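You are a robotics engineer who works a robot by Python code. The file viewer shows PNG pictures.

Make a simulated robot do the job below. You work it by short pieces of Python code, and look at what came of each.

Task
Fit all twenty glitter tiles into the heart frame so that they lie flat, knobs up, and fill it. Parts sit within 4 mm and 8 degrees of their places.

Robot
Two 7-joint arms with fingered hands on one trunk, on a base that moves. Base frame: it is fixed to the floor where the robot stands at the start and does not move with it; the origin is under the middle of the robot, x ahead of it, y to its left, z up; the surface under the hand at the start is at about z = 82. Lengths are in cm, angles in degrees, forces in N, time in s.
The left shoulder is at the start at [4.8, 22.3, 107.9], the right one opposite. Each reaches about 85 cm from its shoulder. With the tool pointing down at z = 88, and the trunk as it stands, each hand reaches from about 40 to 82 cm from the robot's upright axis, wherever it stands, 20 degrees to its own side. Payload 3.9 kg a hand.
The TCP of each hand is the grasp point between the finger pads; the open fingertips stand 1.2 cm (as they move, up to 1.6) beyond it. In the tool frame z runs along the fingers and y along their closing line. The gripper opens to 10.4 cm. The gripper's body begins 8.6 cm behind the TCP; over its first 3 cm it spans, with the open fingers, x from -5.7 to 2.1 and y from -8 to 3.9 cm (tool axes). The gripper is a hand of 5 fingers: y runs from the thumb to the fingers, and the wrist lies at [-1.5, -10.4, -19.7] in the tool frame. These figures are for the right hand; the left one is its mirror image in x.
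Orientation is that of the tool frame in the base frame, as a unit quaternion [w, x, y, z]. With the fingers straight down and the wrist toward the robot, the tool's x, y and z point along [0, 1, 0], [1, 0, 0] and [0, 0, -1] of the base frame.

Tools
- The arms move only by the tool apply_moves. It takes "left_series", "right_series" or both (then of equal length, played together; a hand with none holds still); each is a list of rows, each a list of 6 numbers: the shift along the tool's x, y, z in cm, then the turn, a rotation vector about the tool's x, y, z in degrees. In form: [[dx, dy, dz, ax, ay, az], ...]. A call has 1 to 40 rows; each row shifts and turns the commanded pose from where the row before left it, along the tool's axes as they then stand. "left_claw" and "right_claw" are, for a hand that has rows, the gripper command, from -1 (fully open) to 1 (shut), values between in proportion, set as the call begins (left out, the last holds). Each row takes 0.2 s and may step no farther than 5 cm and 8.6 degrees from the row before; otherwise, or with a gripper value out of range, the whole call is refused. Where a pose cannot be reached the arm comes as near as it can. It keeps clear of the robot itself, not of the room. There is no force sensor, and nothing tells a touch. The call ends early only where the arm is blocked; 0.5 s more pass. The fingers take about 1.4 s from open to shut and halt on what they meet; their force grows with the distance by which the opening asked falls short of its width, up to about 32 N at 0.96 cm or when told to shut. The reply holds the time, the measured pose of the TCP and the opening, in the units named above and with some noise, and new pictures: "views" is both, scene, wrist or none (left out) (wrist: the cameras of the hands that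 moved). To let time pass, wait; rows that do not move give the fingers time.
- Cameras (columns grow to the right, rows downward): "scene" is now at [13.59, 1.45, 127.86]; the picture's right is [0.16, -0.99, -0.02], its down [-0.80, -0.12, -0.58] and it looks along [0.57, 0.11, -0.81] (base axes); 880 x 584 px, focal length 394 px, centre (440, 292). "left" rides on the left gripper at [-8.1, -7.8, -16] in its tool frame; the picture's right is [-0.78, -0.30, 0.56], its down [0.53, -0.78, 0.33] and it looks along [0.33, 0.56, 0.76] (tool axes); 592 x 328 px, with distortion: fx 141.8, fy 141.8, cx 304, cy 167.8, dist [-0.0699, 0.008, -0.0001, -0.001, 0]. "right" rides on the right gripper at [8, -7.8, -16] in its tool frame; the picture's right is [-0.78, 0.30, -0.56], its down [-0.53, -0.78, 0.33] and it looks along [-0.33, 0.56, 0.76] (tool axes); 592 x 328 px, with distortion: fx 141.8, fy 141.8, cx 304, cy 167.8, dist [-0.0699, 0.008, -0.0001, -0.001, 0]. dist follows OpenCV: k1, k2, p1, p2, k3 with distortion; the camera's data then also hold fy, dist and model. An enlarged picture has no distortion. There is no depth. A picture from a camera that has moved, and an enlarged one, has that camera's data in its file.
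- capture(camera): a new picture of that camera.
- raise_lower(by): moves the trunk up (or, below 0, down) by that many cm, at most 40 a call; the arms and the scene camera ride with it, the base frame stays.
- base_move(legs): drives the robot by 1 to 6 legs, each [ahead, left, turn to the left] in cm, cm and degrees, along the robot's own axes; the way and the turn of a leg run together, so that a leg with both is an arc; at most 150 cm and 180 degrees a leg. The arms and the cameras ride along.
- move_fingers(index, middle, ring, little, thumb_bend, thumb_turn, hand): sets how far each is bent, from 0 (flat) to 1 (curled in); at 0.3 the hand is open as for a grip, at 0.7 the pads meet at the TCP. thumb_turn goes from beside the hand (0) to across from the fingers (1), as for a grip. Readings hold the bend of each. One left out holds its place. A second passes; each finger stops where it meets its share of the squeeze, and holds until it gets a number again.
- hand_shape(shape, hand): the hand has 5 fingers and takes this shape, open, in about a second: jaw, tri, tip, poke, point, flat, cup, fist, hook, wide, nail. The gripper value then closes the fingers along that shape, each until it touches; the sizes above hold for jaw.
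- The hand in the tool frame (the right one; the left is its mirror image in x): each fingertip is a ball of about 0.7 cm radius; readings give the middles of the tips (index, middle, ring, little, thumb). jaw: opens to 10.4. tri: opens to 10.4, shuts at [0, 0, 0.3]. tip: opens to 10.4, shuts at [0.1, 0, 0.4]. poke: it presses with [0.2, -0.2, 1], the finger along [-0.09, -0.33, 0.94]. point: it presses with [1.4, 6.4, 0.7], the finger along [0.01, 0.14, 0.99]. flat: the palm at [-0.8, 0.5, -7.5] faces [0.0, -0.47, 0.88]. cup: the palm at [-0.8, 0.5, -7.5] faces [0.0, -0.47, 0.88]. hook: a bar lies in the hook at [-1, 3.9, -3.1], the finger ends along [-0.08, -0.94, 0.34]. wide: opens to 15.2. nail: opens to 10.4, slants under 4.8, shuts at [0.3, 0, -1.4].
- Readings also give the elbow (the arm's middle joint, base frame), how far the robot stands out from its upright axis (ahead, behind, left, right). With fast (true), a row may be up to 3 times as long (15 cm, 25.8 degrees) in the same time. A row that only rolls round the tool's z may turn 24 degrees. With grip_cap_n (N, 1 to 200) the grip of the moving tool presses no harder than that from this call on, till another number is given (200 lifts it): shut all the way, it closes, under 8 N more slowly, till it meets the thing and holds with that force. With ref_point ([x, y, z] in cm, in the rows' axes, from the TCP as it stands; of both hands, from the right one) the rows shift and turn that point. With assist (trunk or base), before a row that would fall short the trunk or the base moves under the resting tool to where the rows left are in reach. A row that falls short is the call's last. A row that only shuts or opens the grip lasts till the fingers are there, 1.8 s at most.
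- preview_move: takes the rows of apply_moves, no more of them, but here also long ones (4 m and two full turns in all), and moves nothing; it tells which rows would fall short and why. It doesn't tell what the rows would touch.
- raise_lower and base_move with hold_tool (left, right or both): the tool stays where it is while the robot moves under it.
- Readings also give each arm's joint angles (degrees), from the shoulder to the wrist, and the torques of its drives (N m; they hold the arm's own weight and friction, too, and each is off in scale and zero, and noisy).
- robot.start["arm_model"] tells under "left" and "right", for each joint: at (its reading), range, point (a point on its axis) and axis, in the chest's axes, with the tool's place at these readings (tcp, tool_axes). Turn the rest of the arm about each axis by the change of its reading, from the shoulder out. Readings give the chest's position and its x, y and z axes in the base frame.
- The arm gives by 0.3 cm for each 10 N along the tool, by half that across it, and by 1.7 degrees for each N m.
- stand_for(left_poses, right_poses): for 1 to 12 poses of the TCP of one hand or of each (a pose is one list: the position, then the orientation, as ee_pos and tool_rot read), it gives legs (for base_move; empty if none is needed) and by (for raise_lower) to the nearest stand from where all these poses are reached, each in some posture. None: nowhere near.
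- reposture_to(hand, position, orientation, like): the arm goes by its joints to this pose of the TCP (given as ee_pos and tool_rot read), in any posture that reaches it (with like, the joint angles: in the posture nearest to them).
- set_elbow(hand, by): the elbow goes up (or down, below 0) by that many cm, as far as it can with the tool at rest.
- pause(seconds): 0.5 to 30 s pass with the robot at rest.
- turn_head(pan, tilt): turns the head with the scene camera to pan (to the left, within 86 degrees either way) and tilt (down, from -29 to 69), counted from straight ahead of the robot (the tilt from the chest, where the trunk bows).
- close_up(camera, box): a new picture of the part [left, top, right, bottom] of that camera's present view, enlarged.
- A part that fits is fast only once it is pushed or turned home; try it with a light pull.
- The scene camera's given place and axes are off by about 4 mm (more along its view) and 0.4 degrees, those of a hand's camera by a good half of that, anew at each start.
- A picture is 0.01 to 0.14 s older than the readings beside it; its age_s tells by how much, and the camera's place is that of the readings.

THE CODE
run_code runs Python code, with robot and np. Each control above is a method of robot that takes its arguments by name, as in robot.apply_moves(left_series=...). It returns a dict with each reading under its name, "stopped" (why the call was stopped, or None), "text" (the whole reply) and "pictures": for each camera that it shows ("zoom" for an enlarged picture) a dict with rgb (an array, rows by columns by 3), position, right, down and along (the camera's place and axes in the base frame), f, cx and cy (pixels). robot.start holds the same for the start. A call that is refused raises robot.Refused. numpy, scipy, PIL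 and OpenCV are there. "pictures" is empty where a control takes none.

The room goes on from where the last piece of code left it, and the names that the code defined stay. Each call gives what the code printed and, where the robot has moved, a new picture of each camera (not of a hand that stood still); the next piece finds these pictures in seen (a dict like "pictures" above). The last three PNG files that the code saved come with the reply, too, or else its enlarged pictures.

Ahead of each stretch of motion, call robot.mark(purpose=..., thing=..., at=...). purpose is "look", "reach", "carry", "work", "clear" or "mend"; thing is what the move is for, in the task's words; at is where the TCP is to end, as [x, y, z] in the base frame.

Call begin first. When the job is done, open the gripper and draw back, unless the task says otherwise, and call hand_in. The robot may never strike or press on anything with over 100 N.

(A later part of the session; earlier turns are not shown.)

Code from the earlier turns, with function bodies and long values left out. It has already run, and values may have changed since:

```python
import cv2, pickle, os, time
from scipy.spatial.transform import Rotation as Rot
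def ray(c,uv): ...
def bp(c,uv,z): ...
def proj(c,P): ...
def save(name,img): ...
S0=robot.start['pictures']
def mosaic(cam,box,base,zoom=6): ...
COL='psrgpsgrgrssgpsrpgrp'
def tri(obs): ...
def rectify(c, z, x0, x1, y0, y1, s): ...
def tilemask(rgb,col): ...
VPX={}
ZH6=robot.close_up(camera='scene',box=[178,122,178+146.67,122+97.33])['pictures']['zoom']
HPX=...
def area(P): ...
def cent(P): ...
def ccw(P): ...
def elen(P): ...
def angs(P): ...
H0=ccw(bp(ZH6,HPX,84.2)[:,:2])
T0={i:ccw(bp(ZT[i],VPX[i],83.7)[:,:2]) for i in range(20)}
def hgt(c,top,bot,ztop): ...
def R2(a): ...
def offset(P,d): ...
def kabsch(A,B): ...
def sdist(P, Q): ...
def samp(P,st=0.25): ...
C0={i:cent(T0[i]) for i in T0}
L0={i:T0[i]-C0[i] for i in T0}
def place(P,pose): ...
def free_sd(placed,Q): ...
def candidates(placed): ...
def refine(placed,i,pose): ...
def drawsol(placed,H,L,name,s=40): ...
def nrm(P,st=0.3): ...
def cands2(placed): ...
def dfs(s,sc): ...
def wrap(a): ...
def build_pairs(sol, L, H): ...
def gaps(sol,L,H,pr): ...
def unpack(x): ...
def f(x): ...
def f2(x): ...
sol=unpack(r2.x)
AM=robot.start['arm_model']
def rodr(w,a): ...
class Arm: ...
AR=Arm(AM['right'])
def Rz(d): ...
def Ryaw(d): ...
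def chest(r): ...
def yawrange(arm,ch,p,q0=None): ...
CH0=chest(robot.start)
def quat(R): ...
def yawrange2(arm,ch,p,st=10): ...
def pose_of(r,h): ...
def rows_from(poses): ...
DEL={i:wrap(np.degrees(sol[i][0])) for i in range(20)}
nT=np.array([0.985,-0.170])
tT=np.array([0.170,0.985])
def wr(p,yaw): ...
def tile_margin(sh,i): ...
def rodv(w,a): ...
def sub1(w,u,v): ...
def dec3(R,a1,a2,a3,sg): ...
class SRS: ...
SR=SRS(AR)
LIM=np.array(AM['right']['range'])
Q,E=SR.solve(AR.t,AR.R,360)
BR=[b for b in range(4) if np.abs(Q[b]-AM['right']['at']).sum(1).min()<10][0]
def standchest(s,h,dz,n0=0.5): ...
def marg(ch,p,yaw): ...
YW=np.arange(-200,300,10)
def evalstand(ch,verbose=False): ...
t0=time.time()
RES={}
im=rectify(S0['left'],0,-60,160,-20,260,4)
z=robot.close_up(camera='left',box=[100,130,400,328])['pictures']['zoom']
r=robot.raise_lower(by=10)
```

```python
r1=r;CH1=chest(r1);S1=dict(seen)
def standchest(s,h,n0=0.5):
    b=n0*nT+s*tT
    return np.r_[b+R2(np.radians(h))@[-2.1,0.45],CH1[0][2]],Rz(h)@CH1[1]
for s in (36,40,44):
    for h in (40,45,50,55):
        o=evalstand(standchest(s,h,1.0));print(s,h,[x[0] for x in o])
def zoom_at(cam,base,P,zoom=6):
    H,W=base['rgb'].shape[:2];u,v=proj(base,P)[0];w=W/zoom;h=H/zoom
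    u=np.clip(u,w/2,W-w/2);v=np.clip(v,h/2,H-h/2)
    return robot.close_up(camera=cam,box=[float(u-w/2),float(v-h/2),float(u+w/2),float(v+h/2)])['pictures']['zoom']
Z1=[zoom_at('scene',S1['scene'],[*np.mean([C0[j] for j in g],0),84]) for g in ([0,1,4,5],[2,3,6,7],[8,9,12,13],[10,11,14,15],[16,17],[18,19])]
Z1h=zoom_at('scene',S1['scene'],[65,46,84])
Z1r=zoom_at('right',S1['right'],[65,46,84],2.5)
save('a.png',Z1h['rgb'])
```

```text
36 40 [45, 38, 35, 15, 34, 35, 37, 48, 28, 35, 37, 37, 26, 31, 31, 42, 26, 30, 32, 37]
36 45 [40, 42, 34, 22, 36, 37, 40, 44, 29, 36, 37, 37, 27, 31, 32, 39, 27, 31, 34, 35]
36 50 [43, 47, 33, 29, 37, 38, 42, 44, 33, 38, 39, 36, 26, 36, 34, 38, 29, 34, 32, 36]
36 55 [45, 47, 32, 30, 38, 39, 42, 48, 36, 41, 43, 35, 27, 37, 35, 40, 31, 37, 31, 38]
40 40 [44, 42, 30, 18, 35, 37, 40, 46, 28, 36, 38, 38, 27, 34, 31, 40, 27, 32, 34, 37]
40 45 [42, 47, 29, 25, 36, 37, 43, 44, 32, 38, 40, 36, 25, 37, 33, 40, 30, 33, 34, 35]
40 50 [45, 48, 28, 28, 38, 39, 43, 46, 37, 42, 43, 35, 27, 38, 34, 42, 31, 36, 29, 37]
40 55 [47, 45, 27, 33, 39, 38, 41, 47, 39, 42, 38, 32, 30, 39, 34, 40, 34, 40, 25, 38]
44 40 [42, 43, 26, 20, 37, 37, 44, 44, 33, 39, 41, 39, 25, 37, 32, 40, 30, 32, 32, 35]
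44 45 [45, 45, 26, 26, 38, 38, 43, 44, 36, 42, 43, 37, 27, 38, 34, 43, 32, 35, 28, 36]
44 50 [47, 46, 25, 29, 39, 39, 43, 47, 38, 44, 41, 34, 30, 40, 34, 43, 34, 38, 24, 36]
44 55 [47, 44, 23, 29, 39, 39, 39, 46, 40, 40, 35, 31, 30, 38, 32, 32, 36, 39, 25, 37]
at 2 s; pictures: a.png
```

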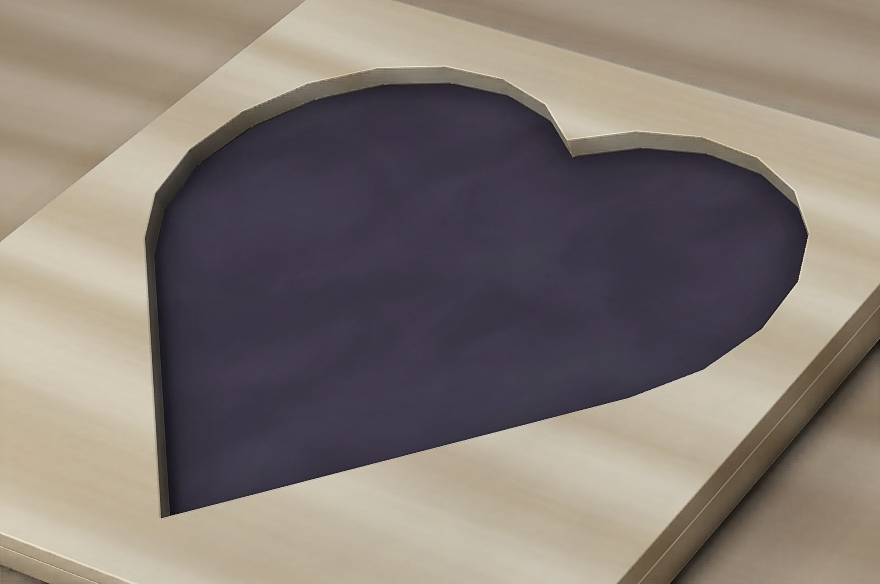

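```python
robot.mark(purpose='reach',thing='glitter tiles and heart frame (working stand)',at=[42.3,64.8,117.6])
r=robot.base_move(legs=[[7.2,38.4,0],[0,0,50]]);print(r['text'])
if not r['stopped']:
    robot.mark(purpose='look',thing='heart frame and tray of tiles',at=r['right_ee_pos'])
    r=robot.turn_head(pan=-72,tilt=50);print(r['text'])
```

```text
t: 6.7
left_ee_pos: [7.26, 88.82, 116.84]
left_tool_rot: [0.002, 0.332, 0.943, 0.001]
left_grip_width: 10.37
left_shape: jaw
left_bend: [0.3, 0.3, 0.3, 0.3, 0.3, 0.97]
left_fingertips: [[-0.62, 5.78, 0.27], [1.15, 5.83, 0.39], [2.82, 5.88, -0.08], [4.31, 5.77, -1.88], [-0.04, -5.92, 0.24]]
left_joint angles: [71.7, 61.4, -24.0, 122.2, 75.0, -112.2, 43.1]
left_joint torques: [9.75, 2.31, 4.05, -1.29, -0.51, 0.58, -0.01]
left_elbow: [-21.12, 84.38, 114.48]
right_ee_pos: [41.35, 65.62, 117.75]
right_tool_rot: [0.001, 0.332, 0.943, 0.002]
right_grip_width: 10.36
right_shape: jaw
right_bend: [0.3, 0.3, 0.3, 0.3, 0.3, 0.97]
right_fingertips: [[0.66, 5.83, 0.33], [-1.09, 5.92, 0.4], [-2.79, 5.89, -0.04], [-4.29, 5.64, -1.87], [0.04, -5.85, 0.17]]
right_joint angles: [95.4, 29.5, -55.8, 115.2, 68.4, -115.2, 71.9]
right_joint torques: [14.27, 1.45, 8.06, -1.84, -0.68, 0.28, -0.08]
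right_elbow: [55.45, 39.37, 121.18]
trunk travel left (down, up): [-30.1, 9.1]
robot x, y, heading: [7.32, 38.62, 51.3]
stands out: [50.2, 36.7, 58.8, 44.3]
chest position: [5.81, 37.02, 118.59]
chest axes: [[0.6259, 0.7793, -0.0321], [-0.7797, 0.6261, -0.0011], [0.0192, 0.0257, 0.9995]]
head pan, tilt: [9.4, 46.9]
t: 8.7
left_ee_pos: [7.3, 88.83, 116.84]
left_tool_rot: [0.002, 0.332, 0.943, 0.001]
left_grip_width: 10.37
left_shape: jaw
left_bend: [0.3, 0.3, 0.3, 0.3, 0.3, 0.97]
left_fingertips: [[-0.62, 5.78, 0.27], [1.15, 5.83, 0.39], [2.82, 5.88, -0.08], [4.31, 5.77, -1.88], [-0.04, -5.92, 0.24]]
left_joint angles: [71.7, 61.4, -24.0, 122.1, 75.0, -112.2, 43.1]
left_joint torques: [9.25, 2.62, 4.44, -0.95, -0.47, 0.64, 0.0]
left_elbow: [-21.12, 84.38, 114.48]
right_ee_pos: [41.38, 65.6, 117.75]
right_tool_rot: [0.001, 0.332, 0.943, 0.002]
right_grip_width: 10.36
right_shape: jaw
right_bend: [0.3, 0.3, 0.3, 0.3, 0.3, 0.97]
right_fingertips: [[0.66, 5.83, 0.33], [-1.09, 5.92, 0.4], [-2.79, 5.89, -0.04], [-4.29, 5.64, -1.87], [0.04, -5.85, 0.17]]
right_joint angles: [95.4, 29.4, -55.8, 115.2, 68.4, -115.2, 72.0]
right_joint torques: [14.42, 1.04, 7.92, -1.78, -0.71, 0.24, -0.08]
right_elbow: [55.45, 39.37, 121.18]
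trunk travel left (down, up): [-30.1, 9.1]
robot x, y, heading: [7.32, 38.62, 51.3]
stands out: [50.2, 36.7, 58.8, 44.3]
chest position: [5.83, 37.02, 118.59]
chest axes: [[0.6265, 0.7788, -0.0321], [-0.7792, 0.6268, -0.001], [0.0194, 0.0256, 0.9995]]
head pan, tilt: [-72.0, 50.1]
at 9 s; pictures: scene, right, left
```

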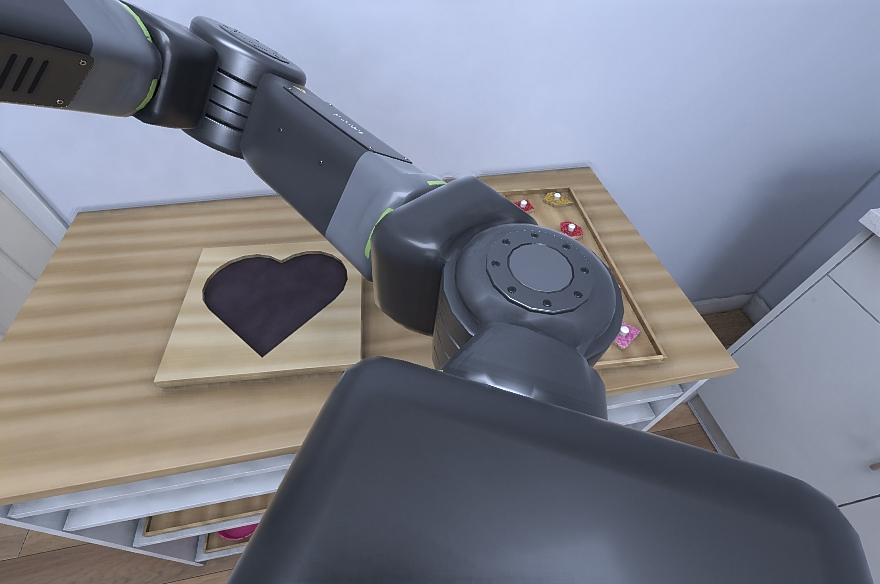

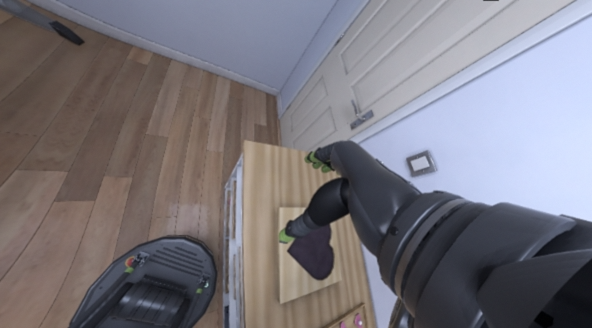

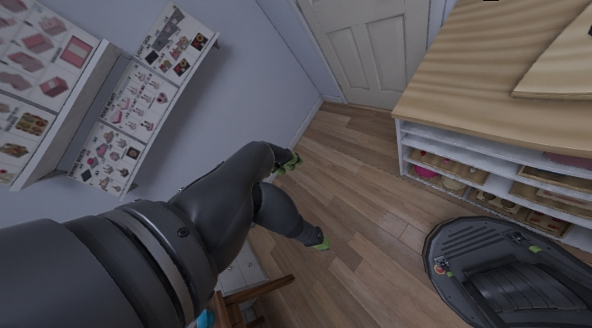

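```python
r2=r;CH=chest(r2);S2=dict(seen)
def overlay(c,polys,s=1,col=(0,255,0)):
    im=np.ascontiguousarray(cv2.resize(c['rgb'],None,fx=s,fy=s,interpolation=cv2.INTER_CUBIC))
    for P in polys:
        uv=proj(c,P)*s-0.5
        if np.abs(uv).max()<1e4: cv2.polylines(im,[(uv*16).round().astype(np.int32)],True,col,1,cv2.LINE_AA,4)
    return im
def at_z(P,z): return np.c_[P,np.full(len(P),z)]
Z2h=zoom_at('scene',S2['scene'],[64.5,46,84],5.2)
Z2r=zoom_at('right',S2['right'],[66,46,84],3.5)
Z2t=[zoom_at('scene',S2['scene'],[*C0[j],84],6) for j in (3,19)]
Z2t+=[zoom_at('right',S2['right'],[*C0[4],84],4)]
save('a.png',overlay(Z2h,[at_z(H0,84.2)],1.5));save('b.png',overlay(Z2r,[at_z(H0,84.2)],2))
save('c.png',np.hstack([overlay(z,[at_z(T0[j],83.7) for j in T0]) for z in Z2t[:2]]))
print({k:v for k,v in Z2h.items() if k!='rgb'})
```

```text
{'position': array([ 14.71,  36.31, 139.09]), 'right': array([-0.35, -0.93,  0.03]), 'down': array([-0.73,  0.26, -0.63]), 'along': array([ 0.59, -0.25, -0.77]), 'f': 2051.7, 'cx': 1280.9, 'cy': 259.0, 'age_s': 0.084}
at 9 s; pictures: a.png, b.png, c.png
```

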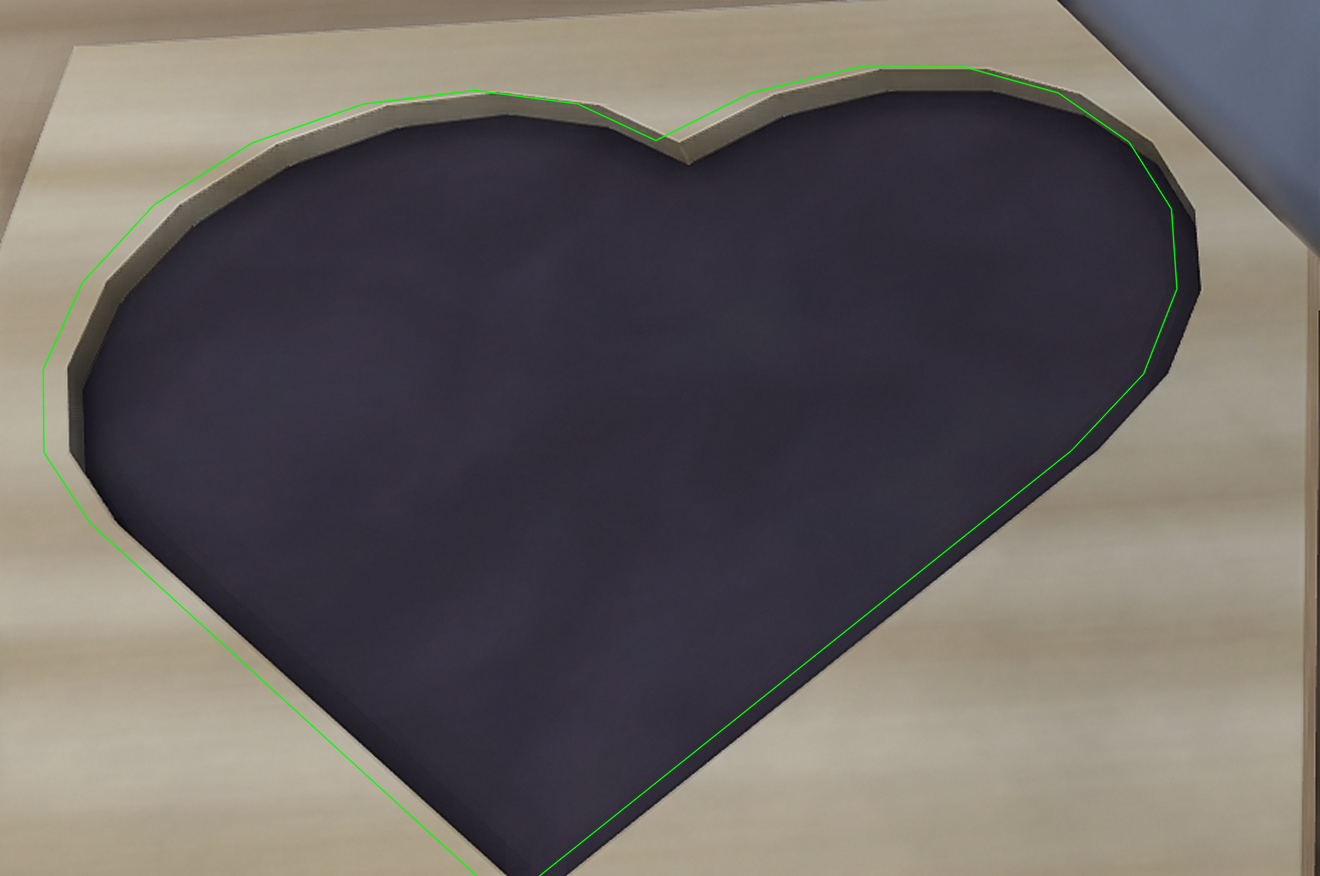

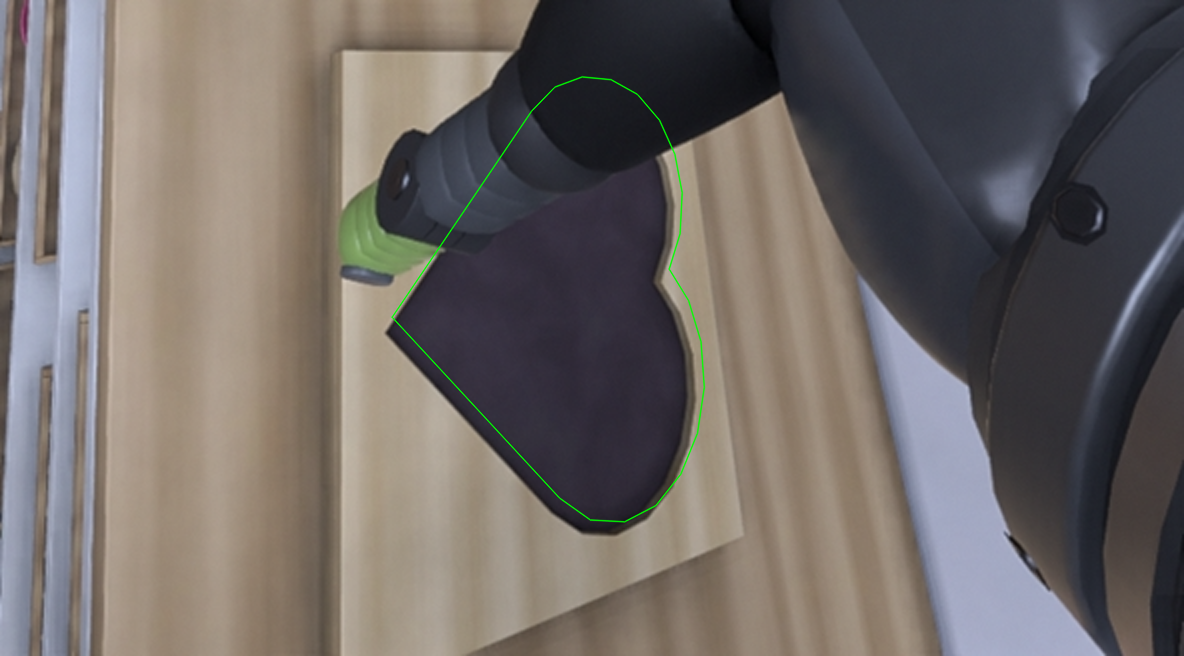

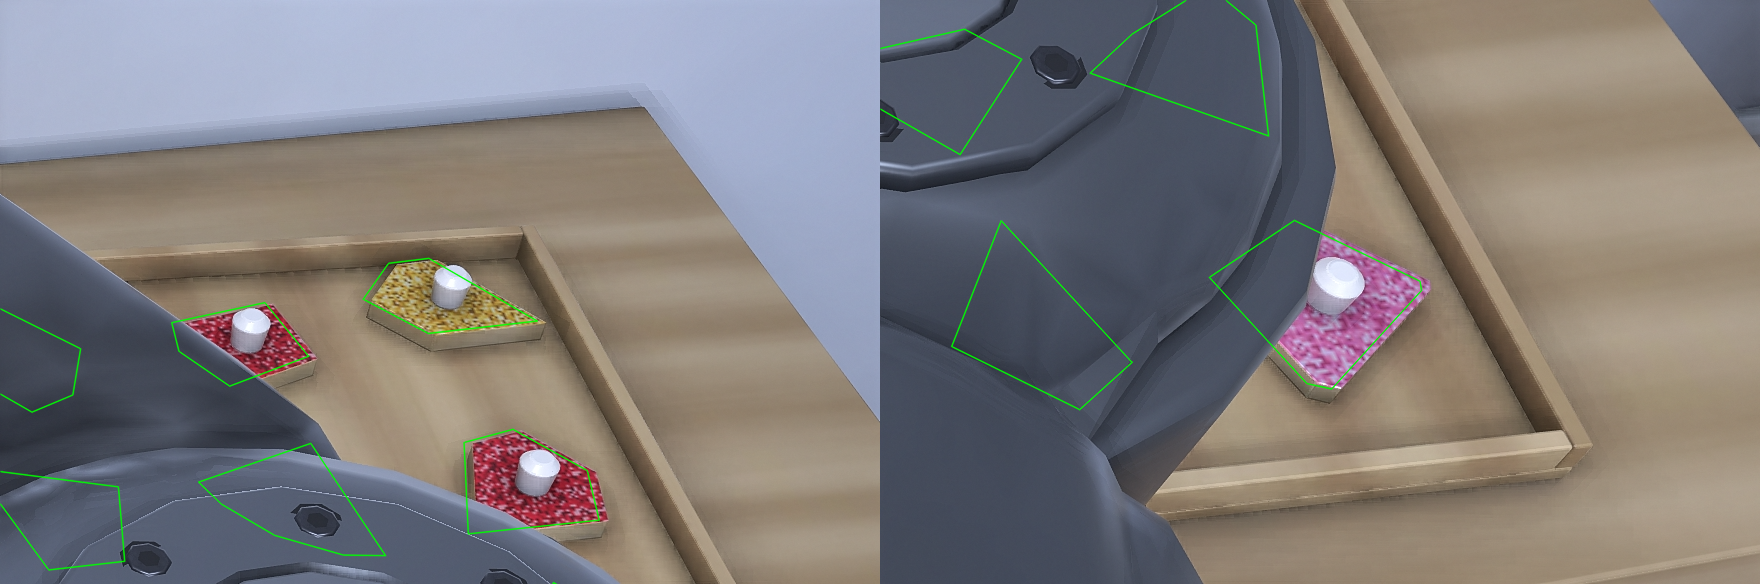

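```python
for k in range(3):
    c=robot.capture(camera='right')['pictures']['right'];print(np.round(c['position'],3).tolist(),np.round(c['along'],4).tolist())
    c=robot.capture(camera='scene')['pictures']['scene'];print(np.round(c['position'],3).tolist(),np.round(c['along'],4).tolist())
W0={i:place(L0[i],sol[i]) for i in range(20)}
def pdist(P,Q): return min(sdist(P,Q).min(),sdist(Q,P).min())
NB={i:[j for j in range(20) if j!=i and pdist(W0[i],W0[j])<0.5] for i in range(20)}
offs=np.array([[0,0]]+[[r_*np.cos(a),r_*np.sin(a)] for r_ in (0.1,0.2,0.3) for a in np.arange(24)*np.pi/12])
CL={}
for i in range(20):
    D=np.array([[pdist(W0[i]+o,W0[j]) for j in NB[i]]+[min(-sdist(H0,W0[i]+o).max(),sdist(W0[i]+o,H0).min())+0.07] for o in offs])
    D=D-np.where(D[0]<0.25,D[0]-0.13,0)
    tab={}
    for m in range(2**len(NB[i])):
        cols=[k for k in range(len(NB[i])) if m>>k&1]+[-1]
        tab[m]=min(0.35,D[:,cols].min(1).max())
    CL[i]=tab
N=1<<20
S_=np.arange(N)
cost=[]
for i in range(20):
    m=np.zeros(N,int)
    for k,j in enumerate(NB[i]): m|=((S_>>j)&1)<<k
    t=np.array([np.exp(-(CL[i][x]/0.13)**2/2*1.5) for x in range(2**len(NB[i]))])
    cost.append(t[m].astype(np.float32))
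pc=np.zeros(N,int)
for j in range(20): pc+=(S_>>j)&1
V=np.zeros(N,np.float32);A=np.zeros(N,np.int8)
for n in range(19,-1,-1):
    idx=np.nonzero(pc==n)[0];b=np.full(len(idx),1e9,np.float32);a=np.zeros(len(idx),np.int8)
    for i in range(20):
        v=np.where((idx>>i)&1,1e9,cost[i][idx]+V[idx|(1<<i)]);u=v<b;b[u]=v[u];a[u]=i
    V[idx]=b;A[idx]=a
def order_from(done):
    s=sum(1<<j for j in done);o=[]
    while s!=N-1:
        i=int(A[s]);o.append((i,round(float(CL[i][sum(1<<k for k,j in enumerate(NB[i]) if s>>j&1)]),2)));s|=1<<i
    return o
print(V[0],order_from([]))
print([(i,round(float(cost[i][0]+V[1<<i]),2)) for i in range(20)])
print(evalstand(CH))
```

```text
[30.12, 64.43, 133.69] [0.611, 0.224, -0.7594]
[14.71, 36.31, 139.09] [0.5851, -0.2474, -0.7723]
[30.12, 64.43, 133.69] [0.611, 0.224, -0.7594]
[14.71, 36.31, 139.09] [0.5851, -0.2474, -0.7723]
[30.12, 64.43, 133.69] [0.611, 0.224, -0.7594]
[14.71, 36.31, 139.09] [0.5851, -0.2474, -0.7723]
2.4107838 [(10, 0.35), (11, 0.35), (9, 0.33), (3, 0.35), (6, 0.2), (17, 0.27), (16, 0.24), (0, 0.22), (1, 0.25), (2, 0.28), (7, 0.35), (12, 0.22), (15, 0.28), (5, 0.26), (14, 0.21), (18, 0.35), (4, 0.21), (8, 0.13), (13, 0.13), (19, 0.13)]
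[(0, 2.69), (1, 2.95), (2, 3.14), (3, 2.96), (4, 2.5), (5, 2.87), (6, 2.46), (7, 2.81), (8, 2.77), (9, 2.63), (10, 2.41), (11, 2.41), (12, 2.49), (13, 3.67), (14, 2.6), (15, 2.43), (16, 2.85), (17, 2.58), (18, 2.6), (19, 3.25)]
[(45, -20, 127), (48, -90, 204), (29, 30, -35), (30, -90, 224), (38, -10, 110), (39, -140, 286), (43, -130, 214), (47, -30, 139), (36, -150, 188), (41, -140, 230), (44, -20, 93), (35, 0, -11), (27, 140, 19), (37, -150, 286), (34, -190, 357), (42, -100, 197), (31, 170, -129), (36, 130, -47), (30, -160, 170), (37, -150, 286)]
at 9 s; pictures: none, as the robot has not moved
```

```python
LOG=[];ST={'r':r2}
def cur(): return pose_of(ST['r'],'right')
def yaw_of(R): return np.degrees(np.arctan2(R[1,1]-R[0,0],R[0,1]+R[1,0]))
def tilt_of(R): return np.degrees(np.r_[R[0,2],R[1,2]])
def brief(r):
    p,R=pose_of(r,'right')
    print('t',r['t'],'stop',r['stopped'],'p',p,'yaw %.2f'%yaw_of(R),'tilt',tilt_of(R),'w',r['right_grip_width'],'elbow',r['right_elbow'],'q',r['right_joint angles'],'chest',r['chest position'])
def line_path(p1,y1,y0=None,step=4.5,astep=8.0,n=None,ease=True):
    p0,R0=cur();ya=yaw_of(R0)
    if y0 is not None: ya=y0+wrap(ya-y0)
    else: ya=y1+wrap(ya-y1)
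    dR=Rot.from_matrix(Ryaw(ya).T@R0).as_rotvec()
    p1=np.array(p1,float)
    if n is None: n=max(1,int(np.ceil(max(np.linalg.norm(p1-p0)/step,abs(y1-ya)/astep))))
    if ease and n>2:
        w=np.r_[0.4,0.8,np.ones(n-2),0.7,0.3]
    else: w=np.ones(n)
    s=np.r_[0,np.cumsum(w)/w.sum()]
    return [(p0+(p1-p0)*t,Ryaw(ya+(y1-ya)*t)@Rot.from_rotvec(dR*(1-t)).as_matrix()) for t in s]
def run(poses,claw=None,cap=None,check=True,hold=0):
    rows=rows_from(poses)+[[0]*6]*hold
    if check:
        pv=robot.preview_move(right_series=rows)
        if 'every row is in reach' not in pv['text']:
            print(pv['text']);raise RuntimeError('not in reach')
    kw={}
    if claw is not None: kw['right_claw']=float(claw)
    if cap is not None: kw['grip_cap_n']=cap
    r=robot.apply_moves(right_series=rows,**kw);ST['r']=r;LOG.append((poses[-1],r));brief(r)
    return r
def claw_for(w): return 1-2*w/10.4
def cap_hand(): return robot.capture(camera='right')['pictures']['right']
Z2h=zoom_at('scene',S2['scene'],[63.5,45.5,84],4.6)
robot.mark(purpose='reach',thing='glitter tile (silver, for the right lobe)',at=[57,-3.5,85])
r=robot.hand_shape(shape='tip',hand='right');ST['r']=r;print(r['right_fingertips'],r['right_bend'])
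r=run(line_path([58,47,101],30),claw=claw_for(2.8));print(r['right_fingertips'],r['right_bend'])
VA_=cap_hand();ZA=[zoom_at('right',VA_,[65,46,84],2)]
save('a.png',overlay(ZA[0],[at_z(H0,84.2)],2))
```

```text
[[-0.02, 5.8, 0.21], [-0.94, -0.47, -4.61], [-2.48, -0.74, -5.38], [-3.72, -0.85, -5.58], [0.04, -5.85, 0.17]] [0.31, 0.92, 0.93, 0.92, 0.3, 0.97]
t 12.8 stop None p [ 57.78  47.01 100.89] yaw 30.00 tilt [ 0.1  -0.06] w 2.69 elbow [54.73, 10.47, 118.19] q [80.5, 82.2, -73.7, 134.9, 57.1, -84.2, 74.0] chest [5.81, 36.73, 118.84]
[[0.06, 2.06, 0.41], [-0.91, -0.32, -4.71], [-2.53, -0.67, -5.55], [-3.69, -0.79, -6.17], [0.02, -2.22, 0.34]] [0.59, 0.93, 0.95, 0.96, 0.6, 1.0]
at 13 s; pictures: scene, right, a.png
```

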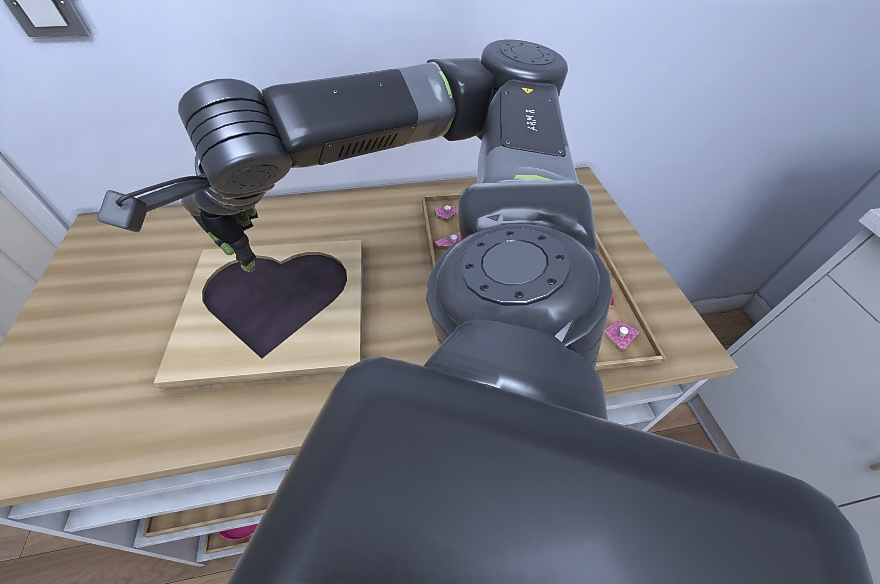

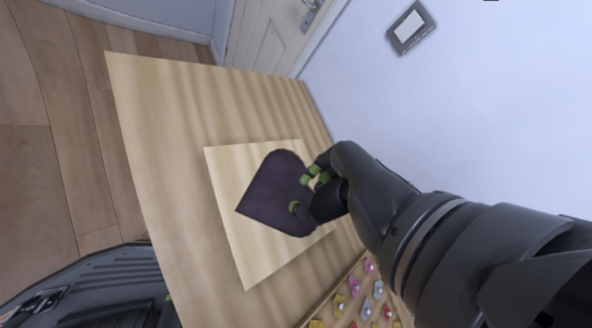

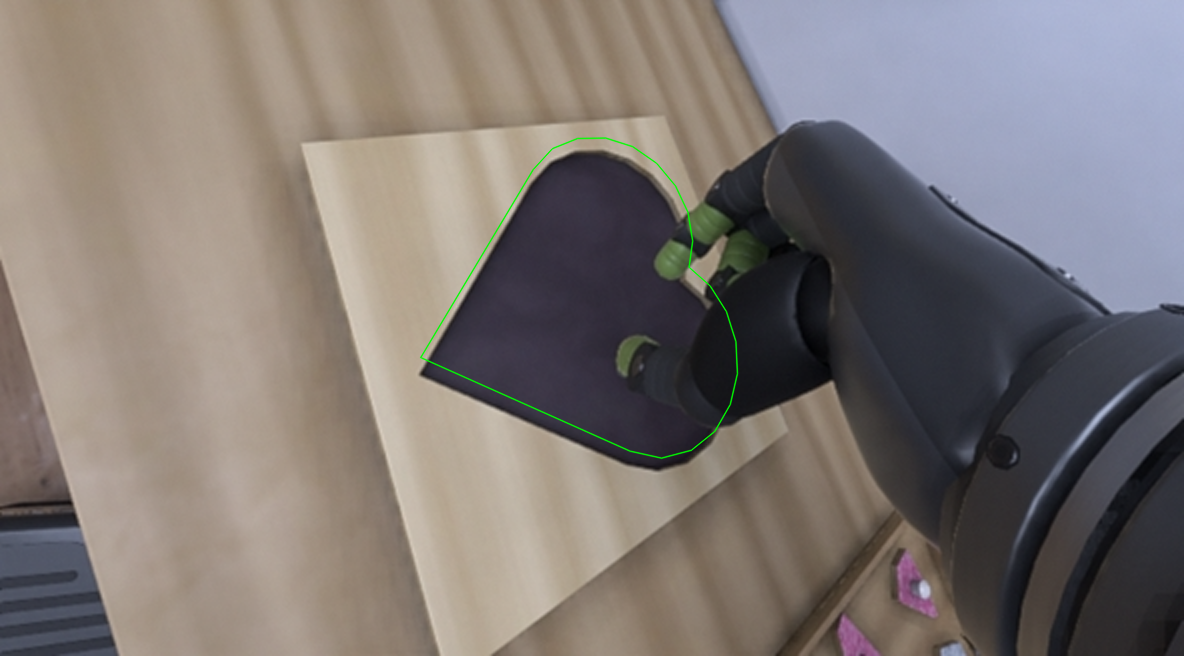

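```python
rA=ST['r'];SA=dict(seen)
ZA=[zoom_at('right',VA_,[64,46.5,84],3.3)]
p,R=cur()
ZAf=zoom_at('right',VA_,p+R@[0,0,0.3],6)
ZAs=zoom_at('scene',SA['scene'],p+R@[0,0,0.3],6)
ZAh=zoom_at('scene',SA['scene'],[63.5,45.5,84],4.6)
def tipdraw(c,r,s=1):
    p,R=pose_of(r,'right');im=np.ascontiguousarray(cv2.resize(c['rgb'],None,fx=s,fy=s,interpolation=cv2.INTER_CUBIC))
    for k in (0,4):
        P=p+R@np.array(r['right_fingertips'][k]);uv=proj(c,P)[0]*s;rad=0.7*c['f']*s/((P-c['position'])@c['along'])
        cv2.circle(im,tuple(int(a*16) for a in uv),int(rad*16),(255,0,0),1,cv2.LINE_AA,4)
    return im
save('a.png',tipdraw(ZAf,rA,2));save('b.png',tipdraw(ZAs,rA,1))
r=run(line_path([55.5,1,92.5],-12));rB=r
VB=cap_hand();ZB=[zoom_at('right',VB,[*C0[10],84],2.5)]
save('c.png',overlay(ZB[0],[at_z(T0[j],83.7) for j in T0],2))
```

```text
right hand would fall short: row 4, 5, 6 (row 4: joint 4 at its end (1 is at the shoulder); short by 3.4 cm and 3.0 degrees; another posture of the arm reaches the last pose; with assist the robot looks for a place from which the rows are in reach)
right fingertips at the last pose, as now bent (base frame): [[57.7, 0.5, 92.3], [55.1, 0.1, 97.4], [54.5, -1.4, 98.2], [54.1, -2.6, 98.9], [53.5, 1.3, 92.4]]
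Traceback (most recent call last):
  File "code26", line 15, in <module>
    r=run(line_path([55.5,1,92.5],-12));rB=r
  File "code25", line 26, in run
    print(pv['text']);raise RuntimeError('not in reach')
                      ^^^^^^^^^^^^^^^^^^^^^^^^^^^^^^^^^^
RuntimeError: not in reach
at 13 s; pictures: scene, a.png, b.png
```

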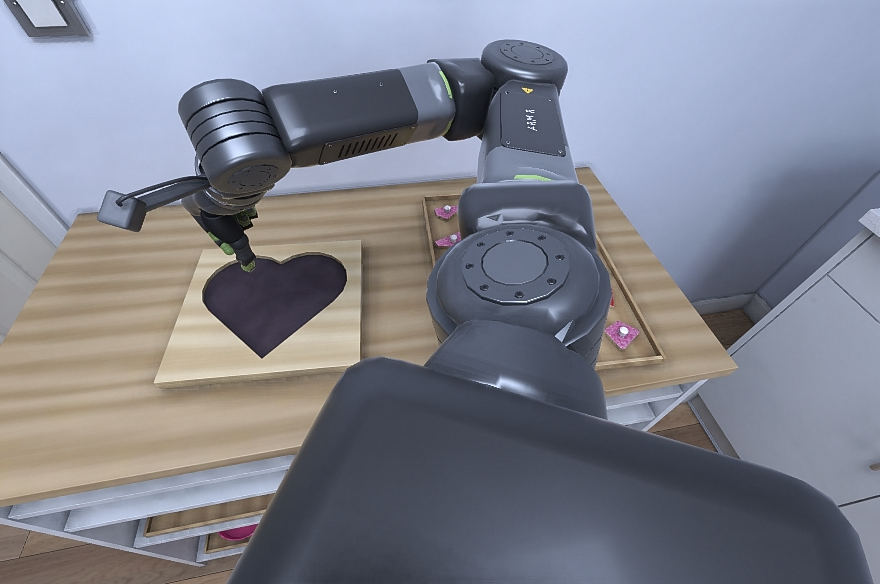

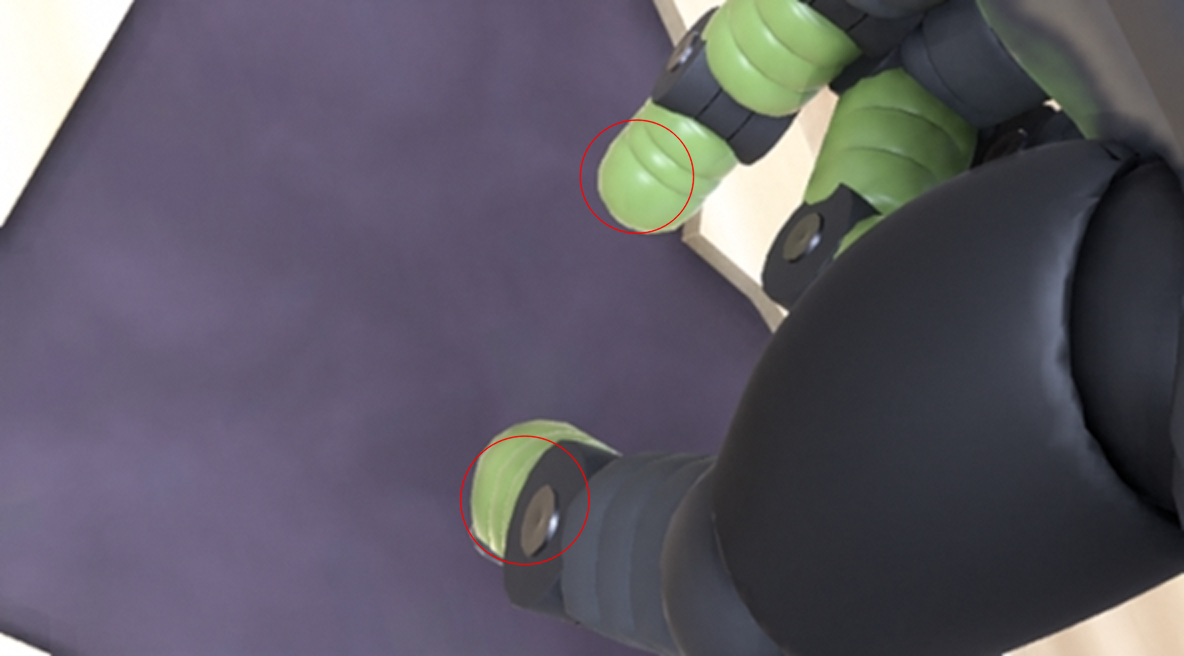

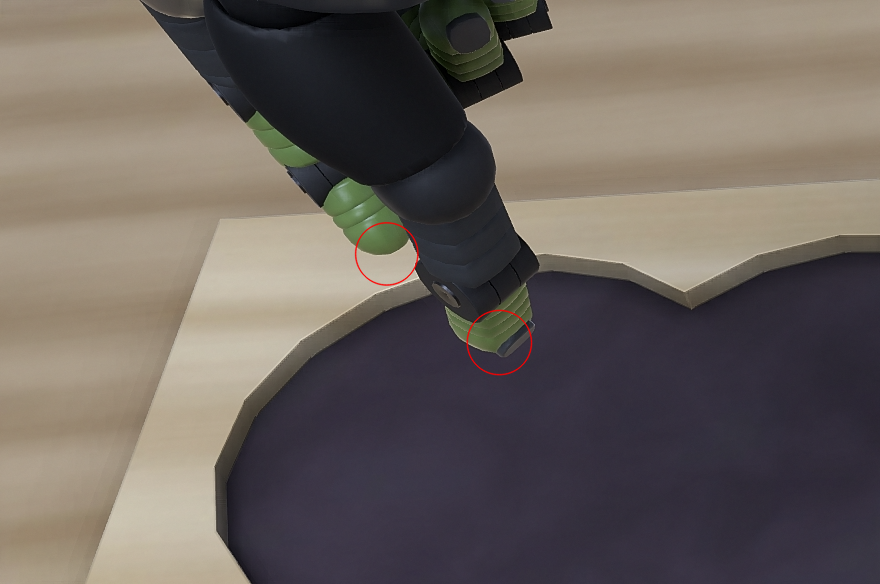

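```python
def shoulder():
    cp,cR=chest(ST['r']);return cp+cR@SR.S
def sstep(t): t=np.clip(t,0,1);return t*t*(3-2*t)
def curve(p0,y0,p1,y1,zc=None,up=0.0,down=0.0,bulge=None,N=400):
    # smooth path; with zc: rise to zc first (share up of the parameter), come down at the end (share down)
    p0=np.array(p0,float);p1=np.array(p1,float);u=np.linspace(0,1,N)
    if zc is None: s=u;z=p0[2]+(p1[2]-p0[2])*u
    else:
        v=np.ones(N)
        if up>0: v*=sstep((u-0.35*up)/up)
        if down>0: v*=sstep((1-u-0.15*down)/down)
        s=np.cumsum(v);s=(s-s[0])/(s[-1]-s[0])
        a=np.sin(np.clip(u/max(up*1.2,1e-6),0,1)*np.pi/2) if up>0 else np.clip(u/(1-down*1.2),0,1)
        b=np.sin(np.clip((1-u)/max(down*1.2,1e-6),0,1)*np.pi/2) if down>0 else np.clip((1-u)/(1-up*1.2),0,1)
        z=zc+(p0[2]-zc)*(1-a)+(p1[2]-zc)*(1-b)
    yaw=y0+(y1-y0)*s
    d=(p1-p0)[:2];n=np.array([d[1],-d[0]])/max(1e-9,np.linalg.norm(d));sh=shoulder()
    if n@(p0[:2]-sh[:2])<0:n=-n
    best=None
    for b in ([bulge] if bulge is not None else [0,1,-1,2,-2,3,-3,4,-4,5,-5,6,7,8,9,10,12,14,16]):
        xy=p0[:2]+s[:,None]*d+b*np.sin(np.pi*s)[:,None]*n
        P=np.c_[xy,z];dd=np.linalg.norm(wr(P.T,yaw)-sh,axis=1)
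        lo=min(28.5,dd[0]-0.2,dd[-1]-0.2);hi=max(59.5,dd[0]+0.2,dd[-1]+0.2)
        v=max(lo-dd.min(),dd.max()-hi,0)
        if best is None or v<best[0]-1e-6: best=(v,P,b)
        if v==0:break
    return best[1],yaw
def timed(P,yaw,step=4.6,astep=8.2,first=0.25,last=0.2,acc=0.3):
    ds=np.maximum(np.linalg.norm(np.diff(P,axis=0),axis=1)/step,np.abs(np.diff(yaw))/astep)
    S=np.r_[0,np.cumsum(ds)];T=S[-1]
    for n in range(1,80):
        k=np.arange(n);w=np.minimum(1,np.minimum(first+acc*k,last+acc*k[::-1]))
        if w.sum()>=T:break
    t=np.r_[0,np.cumsum(w)/w.sum()]*T
    return np.c_[[np.interp(t,S,P[:,k]) for k in range(3)]].T,np.interp(t,S,yaw)
YAW={'y':30.}
def plan(p1,y1,zc=None,up=0,down=0,bulge=None,**kw):
    p0,R0=cur();y0=YAW['y']+wrap(yaw_of(R0)-YAW['y'])
    P,Y=timed(*curve(p0,y0,p1,y1,zc,up,down,bulge),**kw)
    dR=Rot.from_matrix(Ryaw(y0).T@R0).as_rotvec();n=len(P)-1
    return [(P[k],Ryaw(Y[k])@Rot.from_rotvec(dR*(1-k/n)).as_matrix()) for k in range(n+1)]
def go(p1,y1,claw=None,cap=None,**kw):
    r=run(plan(p1,y1,**kw),claw,cap);YAW['y']=y1;return r
rB=go([56,0.5,92.5],-12)
VB=cap_hand();ZB=[zoom_at('right',VB,[*C0[10],84],2.5)]
save('c.png',overlay(ZB[0],[at_z(T0[j],83.7) for j in T0],2))
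```

```text
t 17.1 stop None p [56.13  0.39 92.8 ] yaw -12.18 tilt [-0.16  0.02] w 2.69 elbow [30.79, 0.49, 139.09] q [39.4, 146.4, -108.9, 125.9, -6.3, -14.5, 136.1] chest [5.7, 36.59, 118.65]
at 17 s; pictures: scene, right, c.png
```

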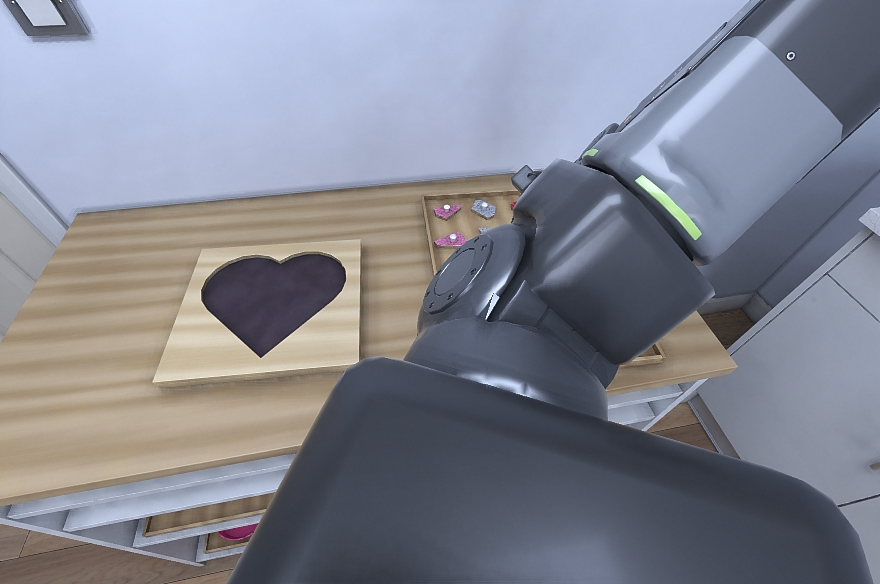

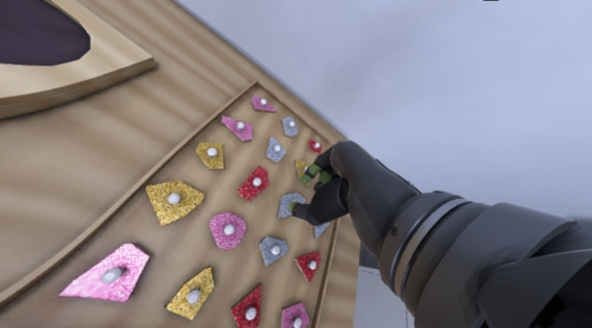

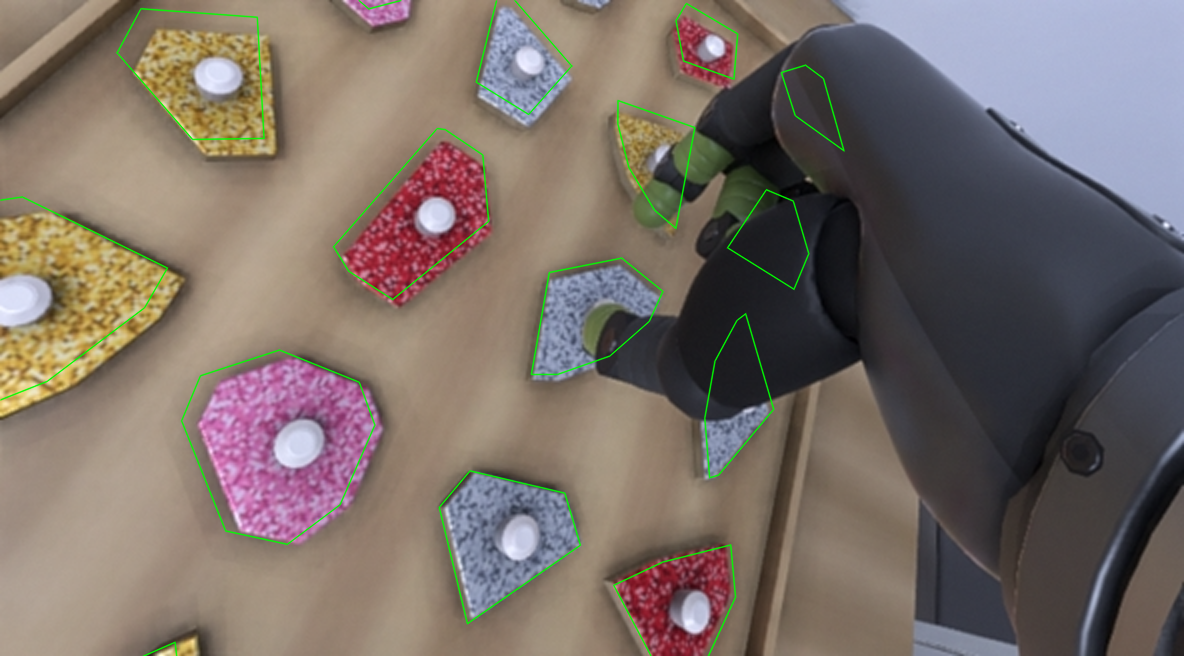

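```python
SB=dict(seen)
ZB=[zoom_at('right',VB,[*C0[j],83.7],z) for j,z in ((10,6),(9,6),(13,6),(14,6),(8,6),(12,4),(5,6),(4,6),(15,6),(17,5),(18,5),(1,6))]
ZBh=zoom_at('right',VB,[68,36,84],3)
ZBs=[zoom_at('scene',SB['scene'],[63.5,45.5,84],4.6),zoom_at('scene',SB['scene'],[73,6,84],6)]
def corr(c,d):
    # d: position shift (cm, camera axes) and turn (deg, camera axes)
    M=np.array([c['right'],c['down'],c['along']]).T
    U,_,Vt=np.linalg.svd(M);M=U@Vt
    M2=M@Rot.from_rotvec(np.radians(d[3:6])).as_matrix()
    o=dict(c);o['position']=np.array(c['position'])+M@d[:3];o['right'],o['down'],o['along']=M2.T;return o
def bil(img,uv):
    sh=uv.shape[:-1];u=uv.reshape(-1,uv.shape[-2],2).astype(np.float32)
    return cv2.remap(img,u[...,0]-0.5,u[...,1]-0.5,cv2.INTER_LINEAR,borderMode=cv2.BORDER_CONSTANT,borderValue=(np.nan,)*3).reshape(*sh,-1)
AX={'p':np.array([.5,-1,.5]),'r':np.array([.8,-1.15,.35]),'s':np.array([-.6,-.3,1.]),'g':np.array([.45,.35,-1.1]),'L':np.array([-.4,-.4,-.2])}
def fimg(c):
    if '_f' not in c: c['_f']=c['rgb'].astype(np.float32)
    return c['_f']
def profiles(c,img,P3,k,rng_px,chunk=0.45,trim=0.12):
    a,b=P3[k],P3[(k+1)%len(P3)];l=np.linalg.norm(b-a)
    if l<0.45: return None
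    n=max(1,int(round((l-2*trim)/chunk)));m=7
    t=(trim+(l-2*trim)*(np.arange(n*m)+.5)/(n*m))/l
    e=(b-a)/l;out=np.array([e[1],-e[0],0])
    X=a+(b-a)*t[:,None]
    if ((X-c['position'])@c['along']).min()<3: return None
    uv=proj(c,X);d=proj(c,X+0.01*e)-uv;d/=np.linalg.norm(d,axis=1)[:,None]
    nn=np.c_[d[:,1],-d[:,0]];nn*=np.sign(((proj(c,X+0.01*out)-uv)*nn).sum(1))[:,None]
    s=np.arange(-rng_px,rng_px+.01,0.5)
    prof=bil(img,uv[:,None]+s[None,:,None]*nn[:,None]).reshape(n,m,len(s),3).mean(1)
    return prof,s,uv.reshape(n,m,2).mean(1),nn.reshape(n,m,2).mean(1),X.reshape(n,m,3).mean(1)
def stepfind(v,s,w,rng):
    # v falls from inside to outside ; w half width in samples
    cs=np.r_[0,np.cumsum(v)];N=len(v);j=np.arange(w,N-w)
    g=((cs[j]-cs[j-w])-(cs[j+w+1]-cs[j+1]))/w
    ok=np.abs(s[j])<=rng;g2=np.where(ok,g,-1e9);q=g2.argmax()
    if q==0 or q==len(j)-1 or not(ok[q-1] and ok[q+1]): return None
    den=g[q-1]-2*g[q]+g[q+1];o=0.5*(g[q-1]-g[q+1])/den if den<0 else 0
    return s[j[q]]+0.5*o,g[q],j[q]
def is_tile(col,rgb):
    S=rgb.sum()+1e-6;R,G,B=rgb/S
    if col=='p': return (R+B)/2-G>0.04 and S>200 and B>0.28
    if col=='r': return R-G>0.13 and B>G-0.02 and R-B>0.1
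    if col=='s': return B-R>0.02 and S>280 and (R+B)/2-G<0.03
    if col=='g': return G-B>0.11 and R-G>0.025 and S>200
def is_green(rgb): return rgb[1]>rgb[0]*1.04 and rgb[1]>rgb[2]*1.12
def tile_edges(c,P3,col,rng_cm=0.25,wpx=3.):
    img=fimg(c);dist=(P3.mean(0)-c['position'])@c['along']
    if dist<3: return []
    rng=max(2.5,rng_cm*c['f']/dist);out=[]
    for k in range(len(P3)):
        o=profiles(c,img,P3,k,np.ceil(rng+2*wpx+1))
        if o is None: continue
        prof,s,uv,nn,X=o;w=int(2*wpx)
        for q in range(len(prof)):
            if np.isnan(prof[q]).any(): continue
            f=stepfind(prof[q]@AX[col],s,w,rng)
            if f is None: continue
            d,g,j=f;ci=prof[q,max(0,j-2*w):j-2].mean(0);co=prof[q,j+3:j+2*w].mean(0)
            if g<10 or not is_tile(col,ci) or is_green(co): continue
            out.append((k,uv[q]+d*nn[q],X[q],g,co))
    return out
def showedges(c,polys,obs,s=2):
    im=overlay(c,polys,s,(0,255,255))
    for o in obs: cv2.circle(im,tuple(int((a*s-.5)*16) for a in o[1]),32,(0,255,0),-1,cv2.LINE_AA,4)
    return im
ims=[]
for z in ZB[:6]:
    obs=[]
    for j in T0: obs+=tile_edges(z,at_z(T0[j],83.7),COL[j],0.9)
    ims.append(showedges(z,[at_z(T0[j],83.7) for j in T0],obs,1))
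save('a.png',np.vstack([np.hstack(ims[k:k+2]) for k in (0,2,4)]))
```

```text
at 17 s; pictures: a.png
```

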